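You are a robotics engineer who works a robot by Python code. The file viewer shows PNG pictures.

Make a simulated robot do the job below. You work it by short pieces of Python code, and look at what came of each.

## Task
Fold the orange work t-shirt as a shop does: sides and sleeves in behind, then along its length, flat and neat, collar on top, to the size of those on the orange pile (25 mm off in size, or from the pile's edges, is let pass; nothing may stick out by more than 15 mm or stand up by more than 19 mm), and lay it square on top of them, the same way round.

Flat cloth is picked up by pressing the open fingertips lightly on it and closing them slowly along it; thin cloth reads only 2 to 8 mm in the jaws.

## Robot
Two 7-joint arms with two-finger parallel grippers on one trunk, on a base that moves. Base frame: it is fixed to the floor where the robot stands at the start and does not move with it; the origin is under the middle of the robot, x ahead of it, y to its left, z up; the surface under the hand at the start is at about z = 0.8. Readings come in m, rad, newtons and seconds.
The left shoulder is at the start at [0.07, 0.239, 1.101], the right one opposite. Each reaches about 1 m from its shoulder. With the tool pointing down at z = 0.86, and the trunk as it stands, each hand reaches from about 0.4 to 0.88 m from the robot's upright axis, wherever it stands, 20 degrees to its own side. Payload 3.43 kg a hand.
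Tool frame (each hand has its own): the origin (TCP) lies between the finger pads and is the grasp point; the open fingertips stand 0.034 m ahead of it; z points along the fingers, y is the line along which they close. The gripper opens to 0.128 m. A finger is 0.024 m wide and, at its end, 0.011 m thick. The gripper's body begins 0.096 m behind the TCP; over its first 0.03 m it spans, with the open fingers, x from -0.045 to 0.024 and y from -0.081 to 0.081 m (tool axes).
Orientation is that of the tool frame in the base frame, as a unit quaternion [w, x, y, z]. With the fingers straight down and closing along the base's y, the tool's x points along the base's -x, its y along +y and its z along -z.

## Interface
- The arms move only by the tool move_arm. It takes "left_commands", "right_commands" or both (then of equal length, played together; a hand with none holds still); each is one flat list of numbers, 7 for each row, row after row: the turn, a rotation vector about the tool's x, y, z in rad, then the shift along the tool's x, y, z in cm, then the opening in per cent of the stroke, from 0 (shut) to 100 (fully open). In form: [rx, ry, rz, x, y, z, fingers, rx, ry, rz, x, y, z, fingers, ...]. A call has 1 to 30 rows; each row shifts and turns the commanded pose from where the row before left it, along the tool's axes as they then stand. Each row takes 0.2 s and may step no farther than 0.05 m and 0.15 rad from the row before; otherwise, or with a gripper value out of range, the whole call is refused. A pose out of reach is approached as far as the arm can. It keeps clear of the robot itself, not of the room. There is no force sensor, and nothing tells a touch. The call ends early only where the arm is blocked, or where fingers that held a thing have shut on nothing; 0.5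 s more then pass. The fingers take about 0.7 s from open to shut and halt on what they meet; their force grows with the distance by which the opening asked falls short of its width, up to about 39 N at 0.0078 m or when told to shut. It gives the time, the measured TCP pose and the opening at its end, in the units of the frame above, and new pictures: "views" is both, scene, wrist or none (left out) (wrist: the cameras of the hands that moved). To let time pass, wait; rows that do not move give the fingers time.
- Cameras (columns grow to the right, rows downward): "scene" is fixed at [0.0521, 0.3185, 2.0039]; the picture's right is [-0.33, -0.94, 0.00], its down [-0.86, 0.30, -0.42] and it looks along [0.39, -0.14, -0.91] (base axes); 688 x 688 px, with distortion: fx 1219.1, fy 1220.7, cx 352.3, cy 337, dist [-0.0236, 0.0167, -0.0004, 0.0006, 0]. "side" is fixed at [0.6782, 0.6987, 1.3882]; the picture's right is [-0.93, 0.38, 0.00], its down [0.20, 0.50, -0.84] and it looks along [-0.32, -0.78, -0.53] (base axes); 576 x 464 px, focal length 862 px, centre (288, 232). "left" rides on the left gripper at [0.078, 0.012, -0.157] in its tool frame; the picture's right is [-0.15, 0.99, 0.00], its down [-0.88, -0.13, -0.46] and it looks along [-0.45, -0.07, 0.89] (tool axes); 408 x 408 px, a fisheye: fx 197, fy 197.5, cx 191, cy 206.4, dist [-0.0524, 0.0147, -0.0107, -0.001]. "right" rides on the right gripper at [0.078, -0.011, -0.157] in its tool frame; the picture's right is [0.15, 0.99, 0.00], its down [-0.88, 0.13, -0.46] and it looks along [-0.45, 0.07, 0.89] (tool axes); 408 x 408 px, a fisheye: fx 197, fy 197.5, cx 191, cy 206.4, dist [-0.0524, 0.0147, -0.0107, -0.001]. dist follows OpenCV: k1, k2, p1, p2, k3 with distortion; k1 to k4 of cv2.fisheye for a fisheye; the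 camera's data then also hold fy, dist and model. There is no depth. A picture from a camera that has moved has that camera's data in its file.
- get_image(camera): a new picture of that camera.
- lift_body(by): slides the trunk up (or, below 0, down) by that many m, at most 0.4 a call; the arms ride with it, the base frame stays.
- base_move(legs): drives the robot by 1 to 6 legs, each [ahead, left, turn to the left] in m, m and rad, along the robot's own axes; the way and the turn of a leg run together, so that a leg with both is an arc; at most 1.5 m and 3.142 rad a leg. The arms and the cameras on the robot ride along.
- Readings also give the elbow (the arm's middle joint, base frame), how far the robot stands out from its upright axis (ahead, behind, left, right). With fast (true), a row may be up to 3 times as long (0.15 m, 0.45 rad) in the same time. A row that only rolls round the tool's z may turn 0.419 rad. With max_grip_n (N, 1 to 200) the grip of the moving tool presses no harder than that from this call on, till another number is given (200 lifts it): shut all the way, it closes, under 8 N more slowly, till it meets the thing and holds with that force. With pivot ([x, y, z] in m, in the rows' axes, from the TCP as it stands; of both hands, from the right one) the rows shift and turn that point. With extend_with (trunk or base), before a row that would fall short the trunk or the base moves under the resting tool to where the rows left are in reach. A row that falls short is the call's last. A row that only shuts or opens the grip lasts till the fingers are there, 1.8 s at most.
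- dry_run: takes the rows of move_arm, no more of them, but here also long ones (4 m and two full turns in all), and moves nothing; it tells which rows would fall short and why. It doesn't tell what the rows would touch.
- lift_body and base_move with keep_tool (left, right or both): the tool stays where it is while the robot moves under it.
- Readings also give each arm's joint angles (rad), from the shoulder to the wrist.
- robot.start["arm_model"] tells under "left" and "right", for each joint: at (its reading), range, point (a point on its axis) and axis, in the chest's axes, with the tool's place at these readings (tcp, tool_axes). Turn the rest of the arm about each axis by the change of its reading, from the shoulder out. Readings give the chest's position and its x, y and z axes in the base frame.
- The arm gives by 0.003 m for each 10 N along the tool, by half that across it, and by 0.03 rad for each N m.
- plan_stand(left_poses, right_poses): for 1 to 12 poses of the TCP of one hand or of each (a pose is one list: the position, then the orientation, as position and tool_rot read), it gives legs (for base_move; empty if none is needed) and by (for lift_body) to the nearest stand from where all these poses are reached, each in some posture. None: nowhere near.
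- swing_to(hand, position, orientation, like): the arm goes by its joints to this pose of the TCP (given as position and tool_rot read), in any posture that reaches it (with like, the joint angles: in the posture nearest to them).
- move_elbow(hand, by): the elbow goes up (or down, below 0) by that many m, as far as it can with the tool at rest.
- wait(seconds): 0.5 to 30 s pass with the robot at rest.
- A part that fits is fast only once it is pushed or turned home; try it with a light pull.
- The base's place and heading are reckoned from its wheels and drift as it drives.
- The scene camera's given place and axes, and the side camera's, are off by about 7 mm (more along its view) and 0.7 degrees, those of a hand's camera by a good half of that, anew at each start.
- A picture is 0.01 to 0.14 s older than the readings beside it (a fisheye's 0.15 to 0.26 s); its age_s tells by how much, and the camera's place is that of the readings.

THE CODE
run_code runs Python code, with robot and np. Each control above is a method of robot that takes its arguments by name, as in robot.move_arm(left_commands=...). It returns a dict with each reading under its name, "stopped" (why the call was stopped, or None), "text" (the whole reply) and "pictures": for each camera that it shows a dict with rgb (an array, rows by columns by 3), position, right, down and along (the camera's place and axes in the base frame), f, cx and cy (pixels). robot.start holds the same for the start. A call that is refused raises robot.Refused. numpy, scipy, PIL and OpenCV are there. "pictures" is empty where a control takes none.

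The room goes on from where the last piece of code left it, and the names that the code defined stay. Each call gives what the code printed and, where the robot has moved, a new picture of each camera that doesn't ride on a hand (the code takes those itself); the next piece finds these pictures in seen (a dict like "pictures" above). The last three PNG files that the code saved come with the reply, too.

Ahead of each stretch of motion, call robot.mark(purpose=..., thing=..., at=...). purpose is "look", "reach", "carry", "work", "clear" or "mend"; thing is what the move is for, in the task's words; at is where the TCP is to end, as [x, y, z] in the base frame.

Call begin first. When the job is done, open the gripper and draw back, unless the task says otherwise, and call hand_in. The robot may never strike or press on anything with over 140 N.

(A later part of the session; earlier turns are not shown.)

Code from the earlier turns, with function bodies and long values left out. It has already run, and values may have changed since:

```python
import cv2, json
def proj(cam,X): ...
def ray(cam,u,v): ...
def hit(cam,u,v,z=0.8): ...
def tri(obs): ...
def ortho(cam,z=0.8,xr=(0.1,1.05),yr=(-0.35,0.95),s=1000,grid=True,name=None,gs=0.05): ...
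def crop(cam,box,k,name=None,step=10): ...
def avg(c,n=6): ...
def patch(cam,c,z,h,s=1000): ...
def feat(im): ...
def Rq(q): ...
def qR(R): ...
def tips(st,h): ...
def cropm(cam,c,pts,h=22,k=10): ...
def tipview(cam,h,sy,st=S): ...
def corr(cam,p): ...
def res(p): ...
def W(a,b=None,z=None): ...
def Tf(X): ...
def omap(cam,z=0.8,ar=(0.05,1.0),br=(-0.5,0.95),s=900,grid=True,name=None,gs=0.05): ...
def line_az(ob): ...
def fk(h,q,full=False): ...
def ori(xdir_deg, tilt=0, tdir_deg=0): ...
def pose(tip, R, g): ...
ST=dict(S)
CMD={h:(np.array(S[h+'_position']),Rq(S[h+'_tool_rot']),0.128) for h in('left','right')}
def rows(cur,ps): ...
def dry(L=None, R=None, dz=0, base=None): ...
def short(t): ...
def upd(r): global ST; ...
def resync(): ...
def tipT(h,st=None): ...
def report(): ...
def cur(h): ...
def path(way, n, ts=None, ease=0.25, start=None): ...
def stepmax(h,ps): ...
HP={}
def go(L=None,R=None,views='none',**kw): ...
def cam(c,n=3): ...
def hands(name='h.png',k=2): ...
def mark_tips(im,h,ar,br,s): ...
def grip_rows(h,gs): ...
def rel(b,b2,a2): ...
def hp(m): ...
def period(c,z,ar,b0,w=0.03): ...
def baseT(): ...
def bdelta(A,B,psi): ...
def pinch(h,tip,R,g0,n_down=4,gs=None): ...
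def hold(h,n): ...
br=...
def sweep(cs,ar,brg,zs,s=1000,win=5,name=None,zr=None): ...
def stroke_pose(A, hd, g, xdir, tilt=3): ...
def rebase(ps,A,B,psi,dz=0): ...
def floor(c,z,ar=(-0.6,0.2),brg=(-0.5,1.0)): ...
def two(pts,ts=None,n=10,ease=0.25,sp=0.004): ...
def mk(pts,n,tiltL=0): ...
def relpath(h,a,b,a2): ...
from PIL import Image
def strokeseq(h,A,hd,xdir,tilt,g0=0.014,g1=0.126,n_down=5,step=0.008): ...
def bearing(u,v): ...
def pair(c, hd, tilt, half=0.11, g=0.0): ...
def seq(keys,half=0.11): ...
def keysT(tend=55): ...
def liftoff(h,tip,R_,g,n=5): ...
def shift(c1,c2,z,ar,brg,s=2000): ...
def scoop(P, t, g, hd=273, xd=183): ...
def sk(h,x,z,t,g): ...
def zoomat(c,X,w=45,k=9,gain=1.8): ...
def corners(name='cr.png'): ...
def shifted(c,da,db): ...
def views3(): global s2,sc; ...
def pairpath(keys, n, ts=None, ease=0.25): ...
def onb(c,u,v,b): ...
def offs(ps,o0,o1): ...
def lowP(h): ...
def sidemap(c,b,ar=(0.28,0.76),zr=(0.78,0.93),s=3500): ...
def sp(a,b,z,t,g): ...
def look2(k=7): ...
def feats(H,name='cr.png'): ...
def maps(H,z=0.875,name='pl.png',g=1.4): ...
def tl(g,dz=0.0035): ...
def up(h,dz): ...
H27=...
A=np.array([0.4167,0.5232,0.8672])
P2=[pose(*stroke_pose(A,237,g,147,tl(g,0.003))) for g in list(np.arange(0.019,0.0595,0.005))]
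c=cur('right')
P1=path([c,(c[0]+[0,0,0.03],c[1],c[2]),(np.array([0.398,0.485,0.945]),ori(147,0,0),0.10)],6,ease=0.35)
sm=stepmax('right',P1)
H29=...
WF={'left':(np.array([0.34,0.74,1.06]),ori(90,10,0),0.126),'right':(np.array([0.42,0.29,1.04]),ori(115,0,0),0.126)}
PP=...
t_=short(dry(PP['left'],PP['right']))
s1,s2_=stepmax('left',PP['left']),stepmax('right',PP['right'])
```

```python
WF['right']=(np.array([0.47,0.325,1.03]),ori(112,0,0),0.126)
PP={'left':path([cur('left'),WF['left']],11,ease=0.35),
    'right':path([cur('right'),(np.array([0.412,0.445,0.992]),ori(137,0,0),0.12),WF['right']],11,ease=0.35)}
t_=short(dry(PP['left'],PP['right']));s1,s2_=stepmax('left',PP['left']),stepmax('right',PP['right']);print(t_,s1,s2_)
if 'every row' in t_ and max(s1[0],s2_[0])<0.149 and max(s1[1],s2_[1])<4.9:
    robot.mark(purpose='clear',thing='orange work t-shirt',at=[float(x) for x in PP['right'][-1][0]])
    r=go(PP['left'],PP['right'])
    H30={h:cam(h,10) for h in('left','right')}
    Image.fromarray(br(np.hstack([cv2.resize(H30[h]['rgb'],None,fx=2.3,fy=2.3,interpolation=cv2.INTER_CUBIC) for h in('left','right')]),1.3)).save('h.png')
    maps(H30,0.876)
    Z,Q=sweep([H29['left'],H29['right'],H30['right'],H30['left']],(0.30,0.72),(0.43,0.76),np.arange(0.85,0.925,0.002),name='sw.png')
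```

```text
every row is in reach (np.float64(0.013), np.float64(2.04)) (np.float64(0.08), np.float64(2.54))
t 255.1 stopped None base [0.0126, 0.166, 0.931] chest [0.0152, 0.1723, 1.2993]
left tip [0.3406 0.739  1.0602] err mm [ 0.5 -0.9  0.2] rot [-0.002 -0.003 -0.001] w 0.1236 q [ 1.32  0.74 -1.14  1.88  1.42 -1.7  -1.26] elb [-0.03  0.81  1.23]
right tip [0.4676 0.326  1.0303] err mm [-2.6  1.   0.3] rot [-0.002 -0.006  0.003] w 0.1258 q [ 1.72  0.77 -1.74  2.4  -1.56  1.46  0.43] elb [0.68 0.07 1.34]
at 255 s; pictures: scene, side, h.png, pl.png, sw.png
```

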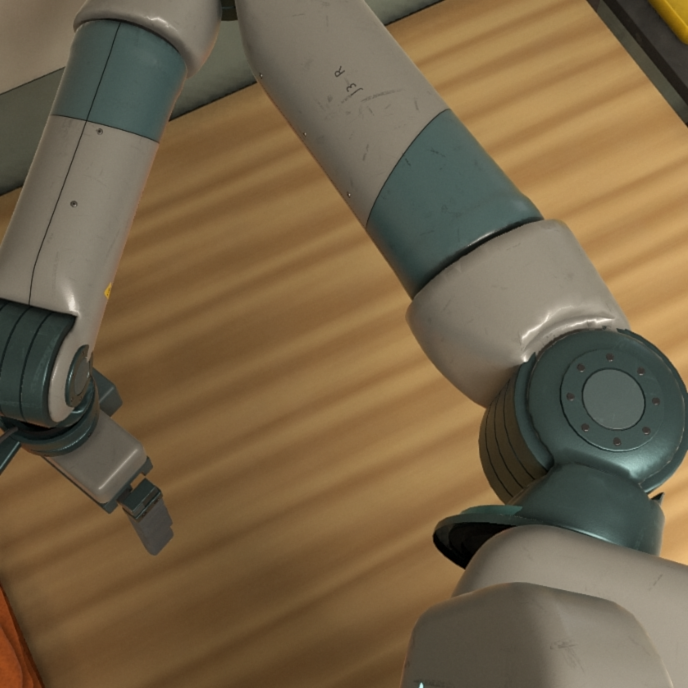

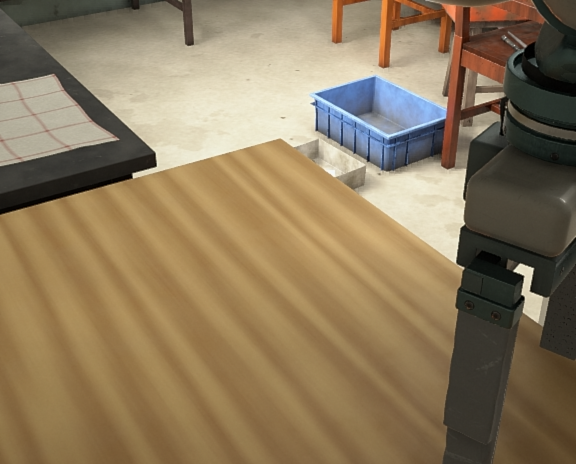

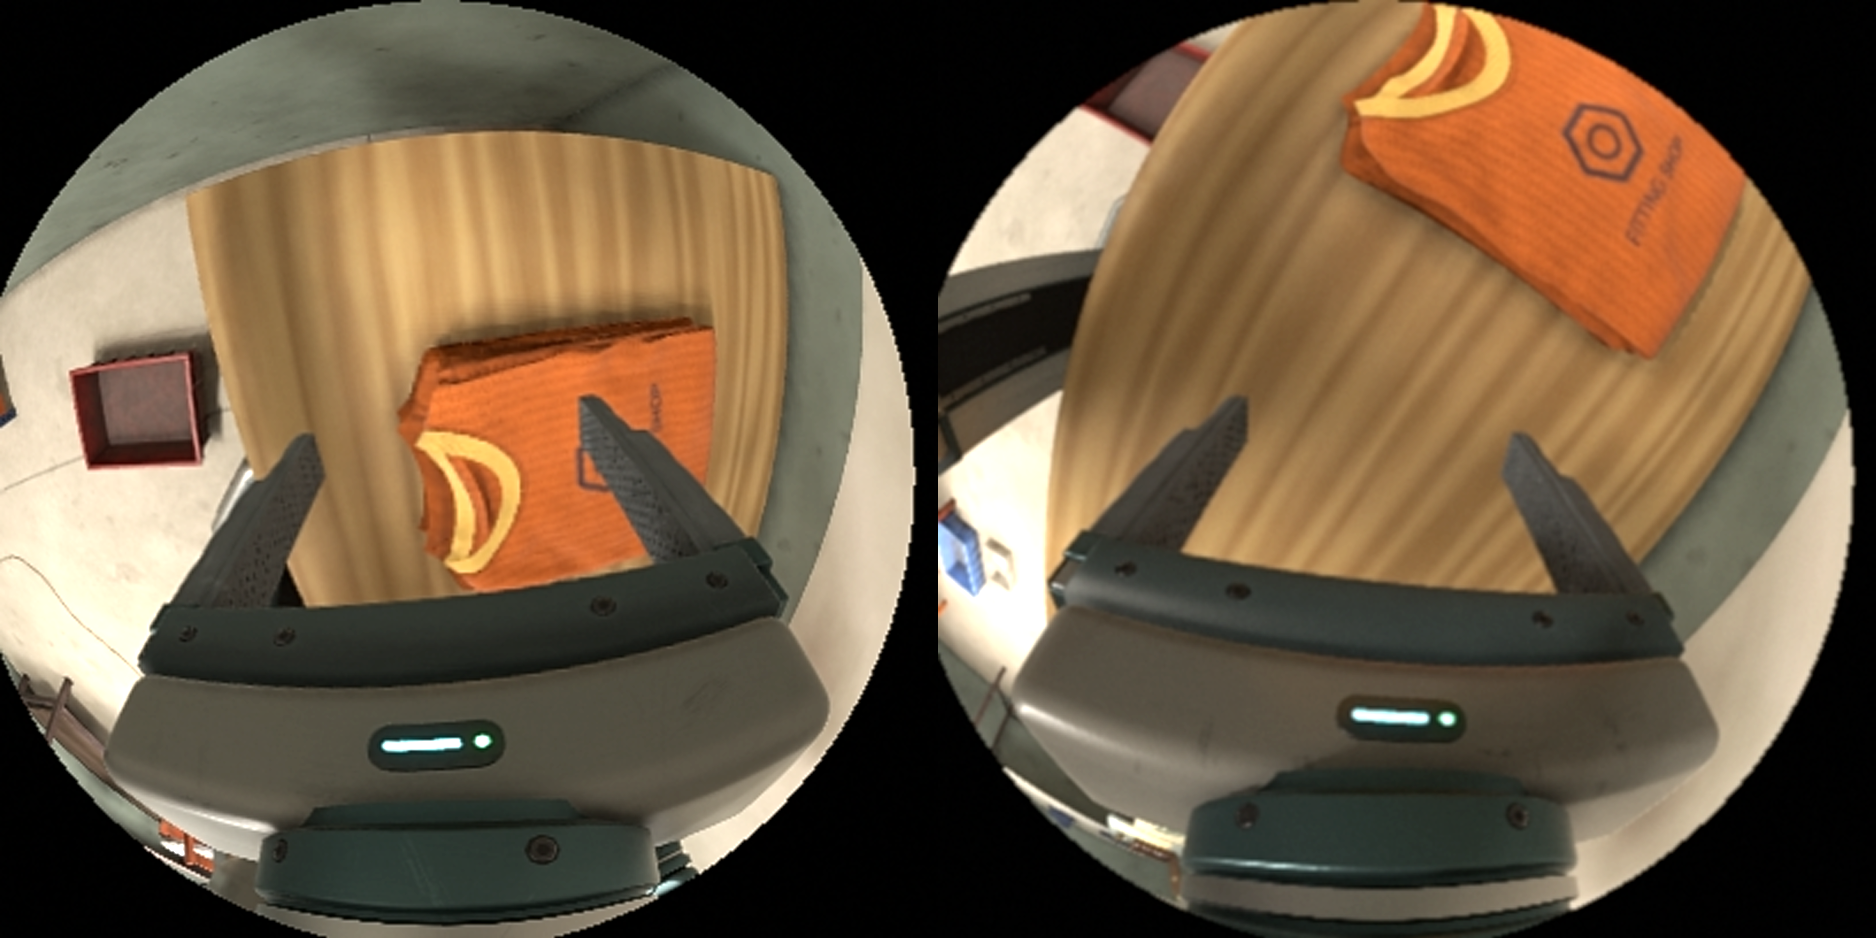

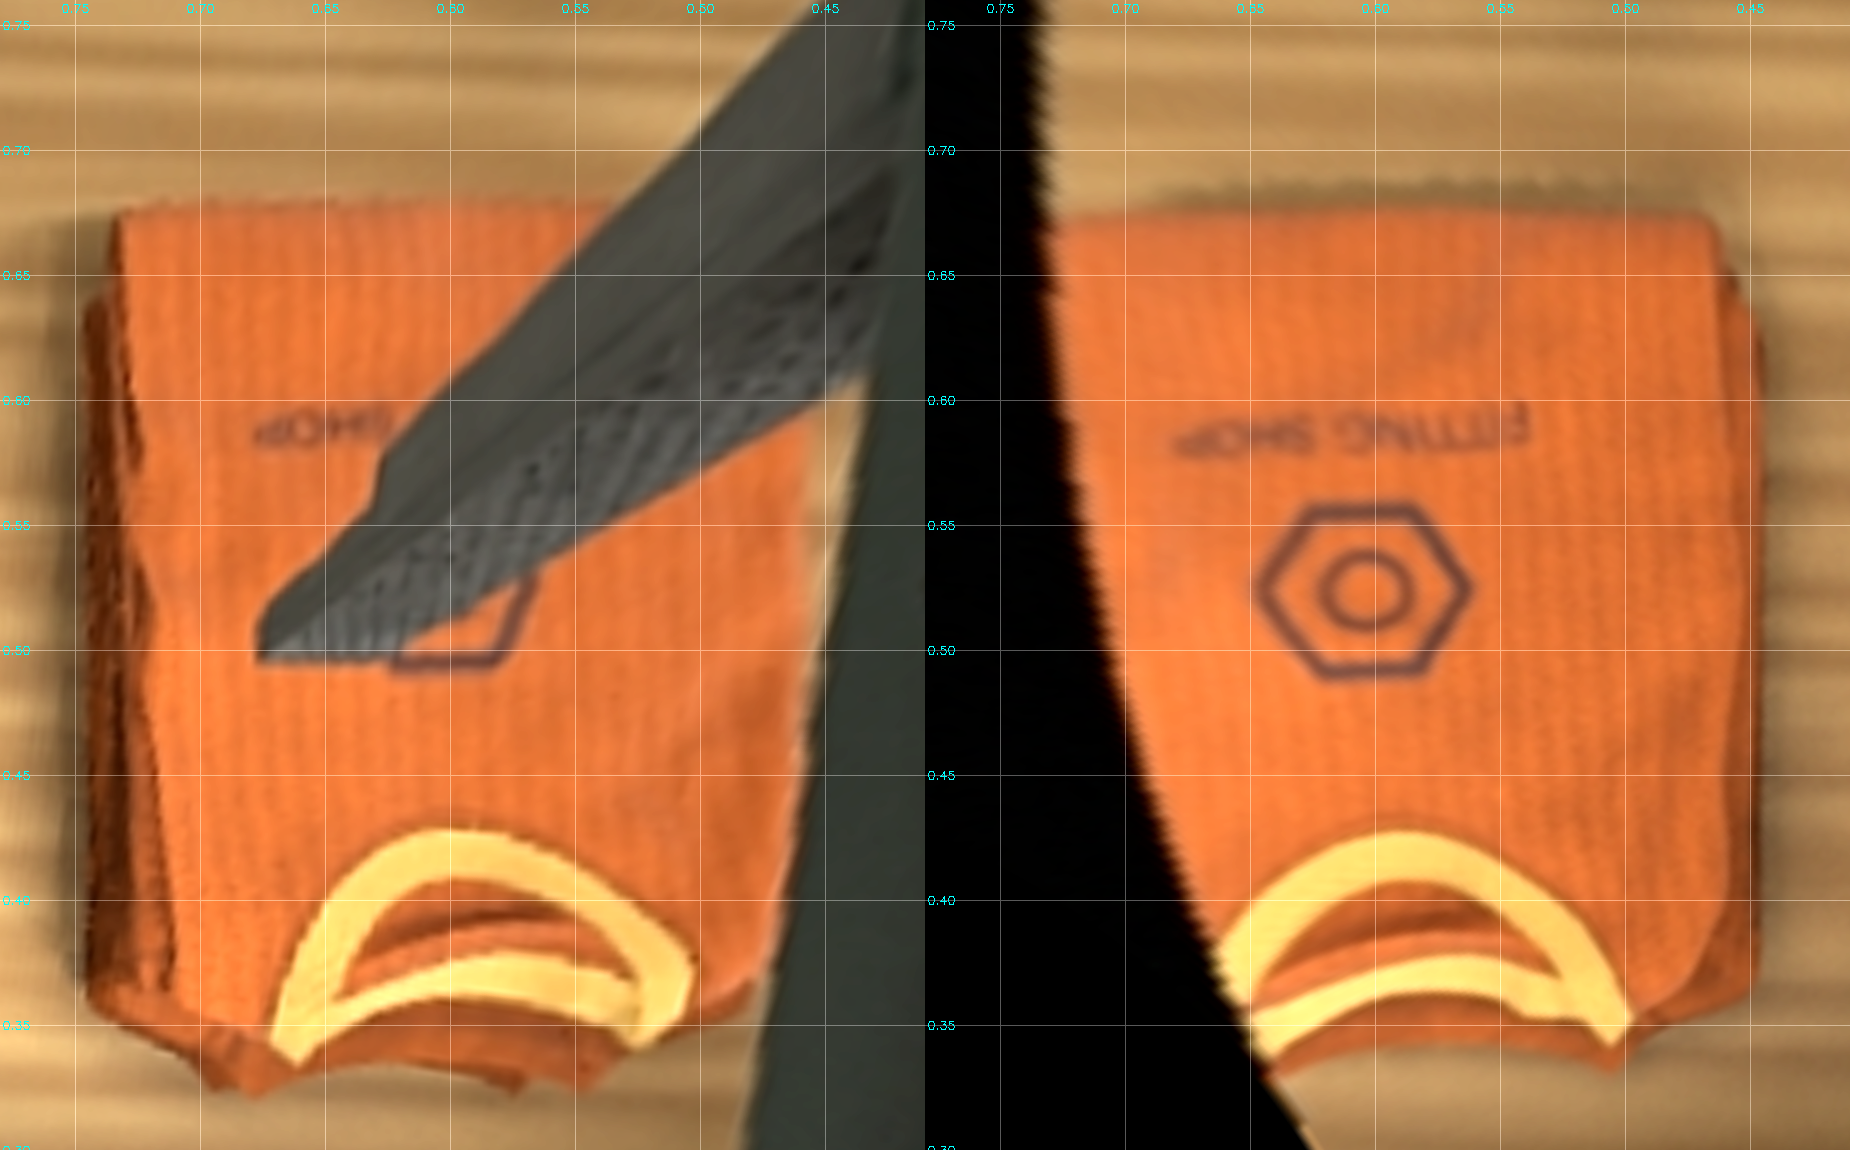

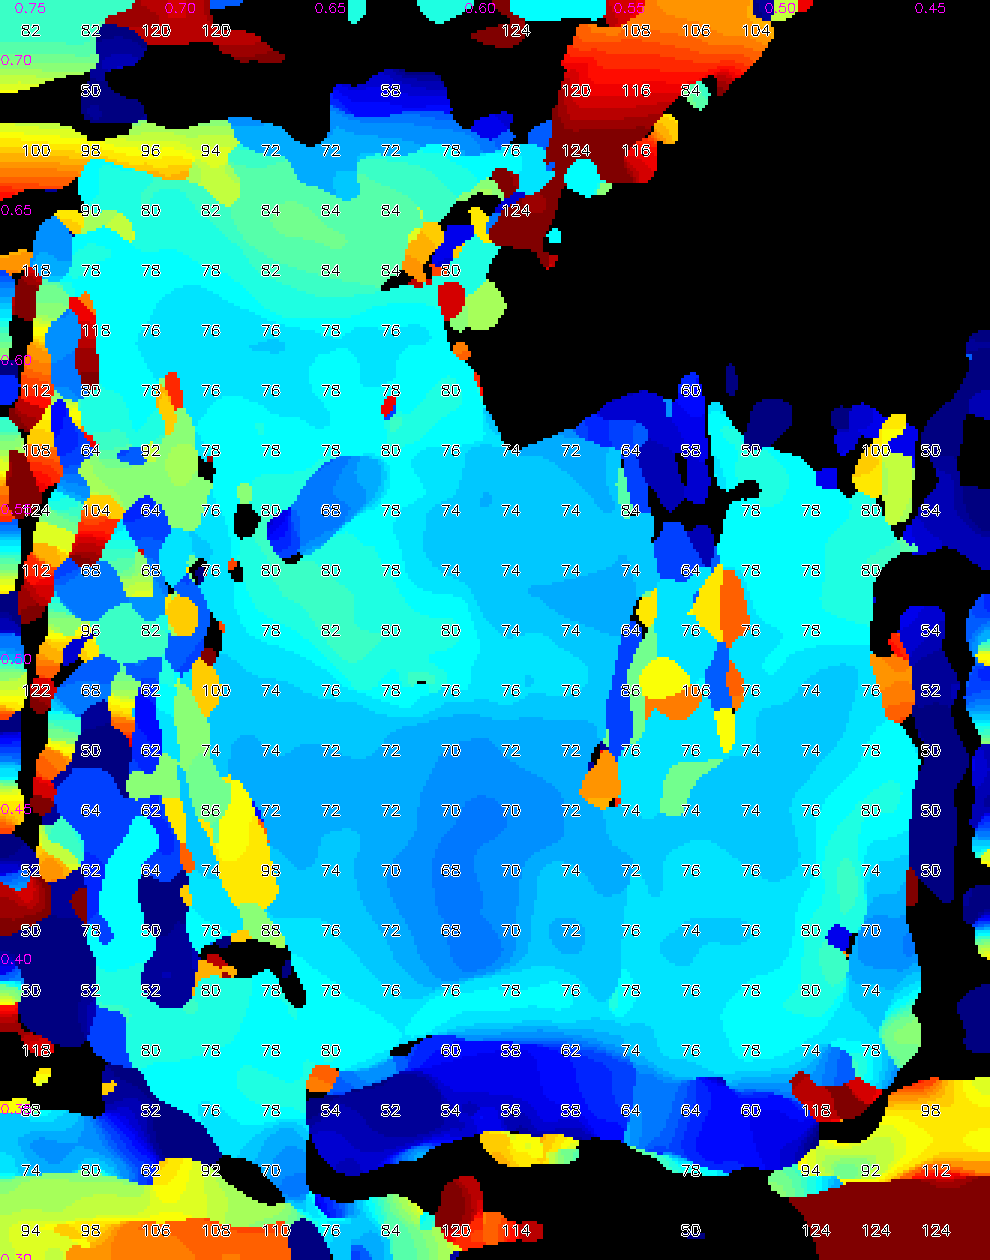

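```python
from PIL import Image
for c in ["scene","side"]:
    r = robot.get_image(camera=c)
    im = r["pictures"][c]["rgb"]
    Image.fromarray(np.asarray(im).astype(np.uint8)).resize((im.shape[1]*3//2, im.shape[0]*3//2), Image.LANCZOS).save(f"final_{c}.png")
print(r["text"][:1500])
```

```text
taken
at 255 s; pictures: final_scene.png, final_side.png
```

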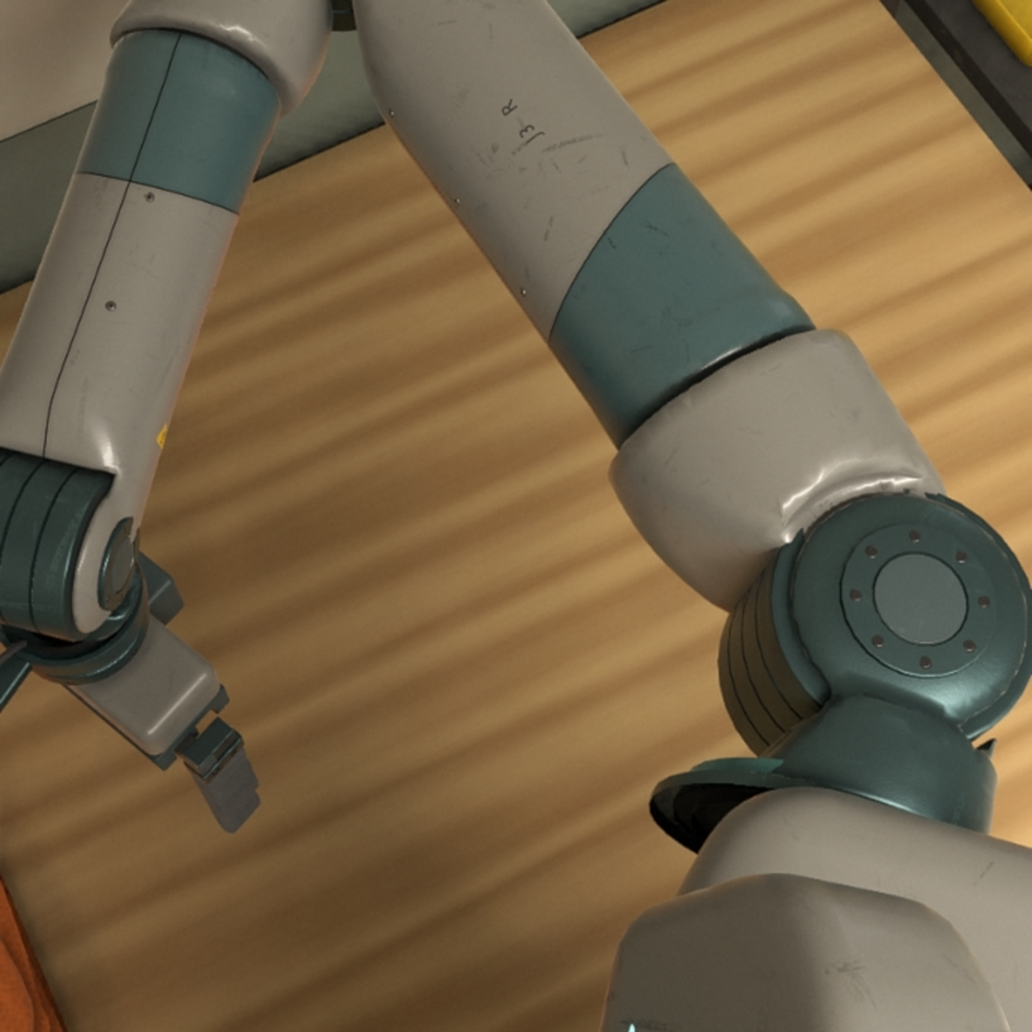

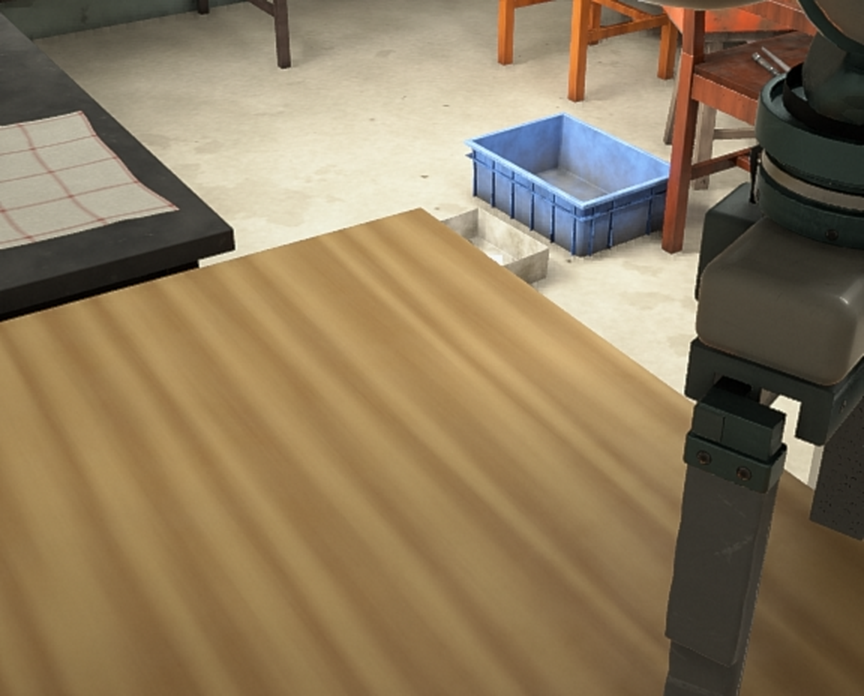

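```python
for c in ["left","right"]:
    r = robot.get_image(camera=c)
    im = r["pictures"][c]["rgb"]
    Image.fromarray(np.asarray(im).astype(np.uint8)).resize((im.shape[1]*5//2, im.shape[0]*5//2), Image.LANCZOS).save(f"final_{c}.png")
```

```text
at 255 s; pictures: final_left.png, final_right.png
```

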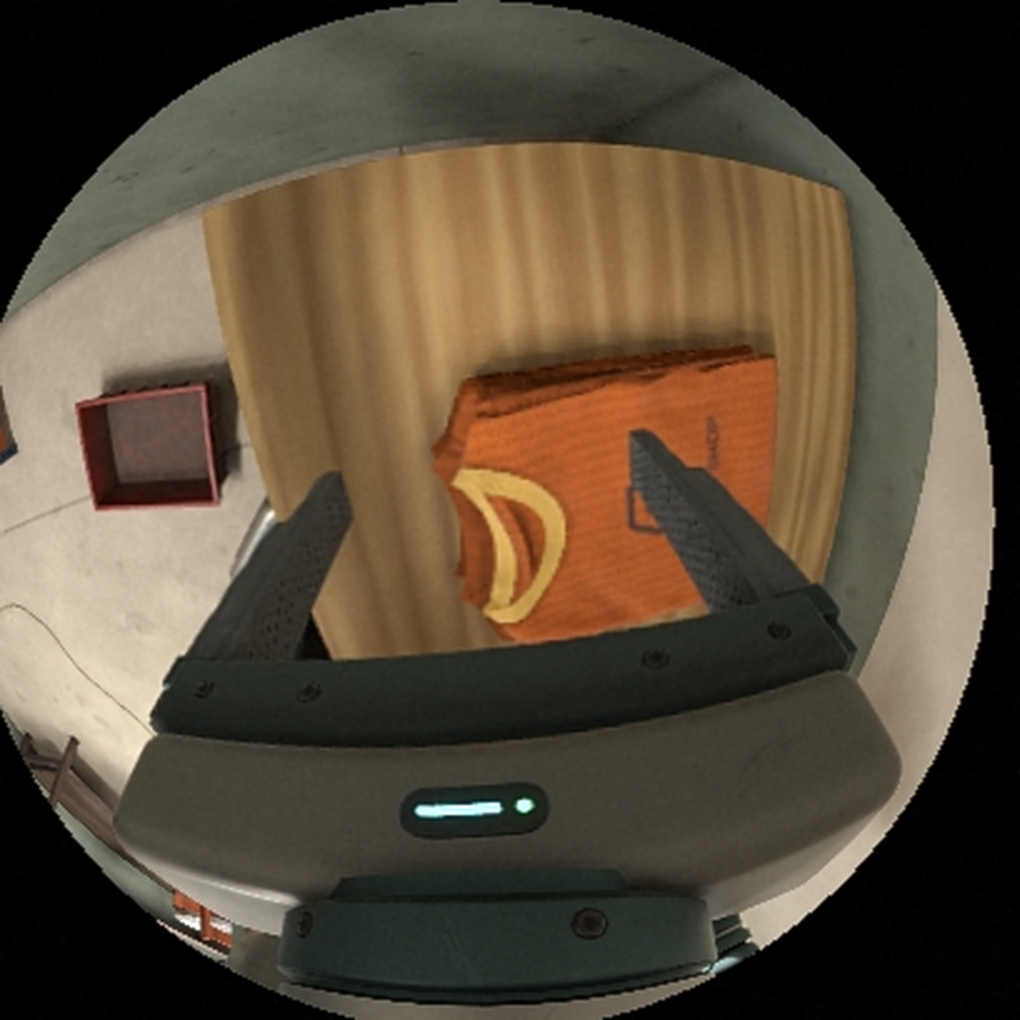

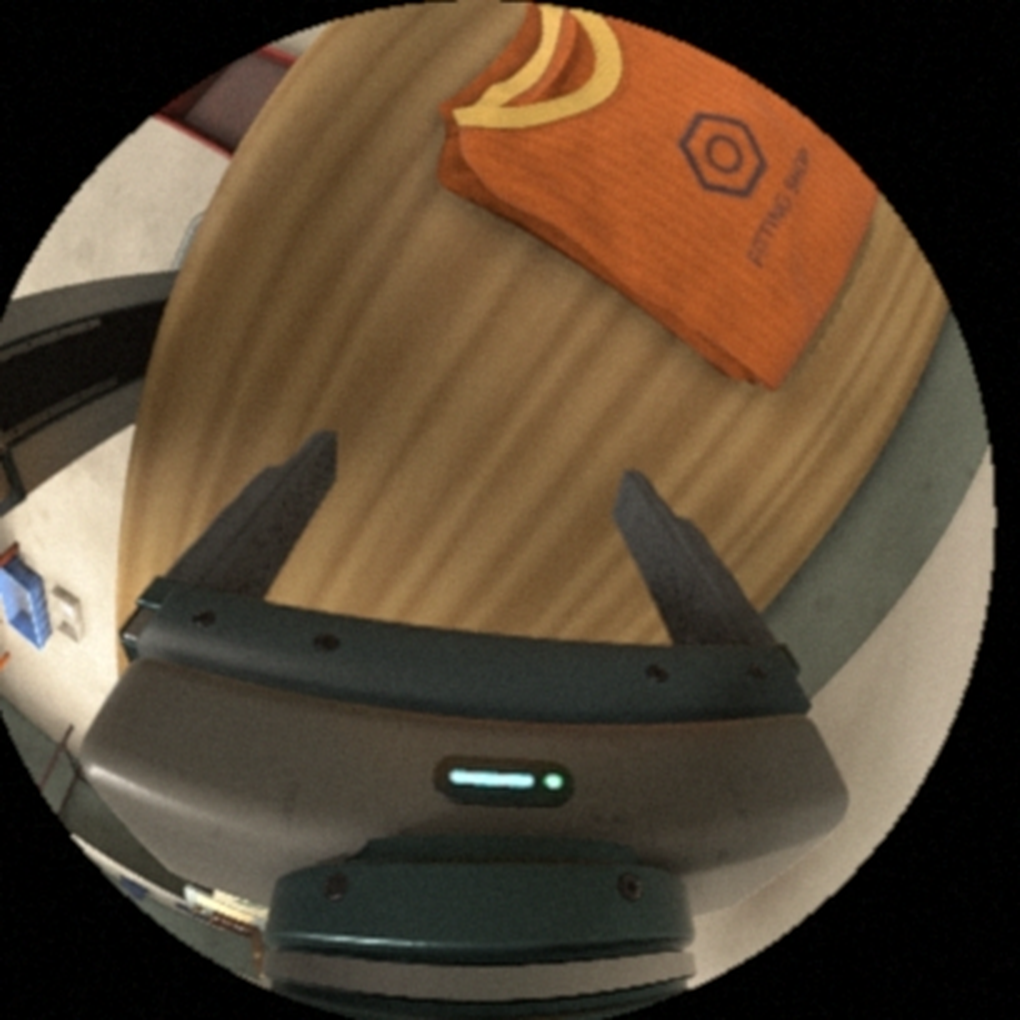

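Request:
hand_in()

```text
Handed in.
```

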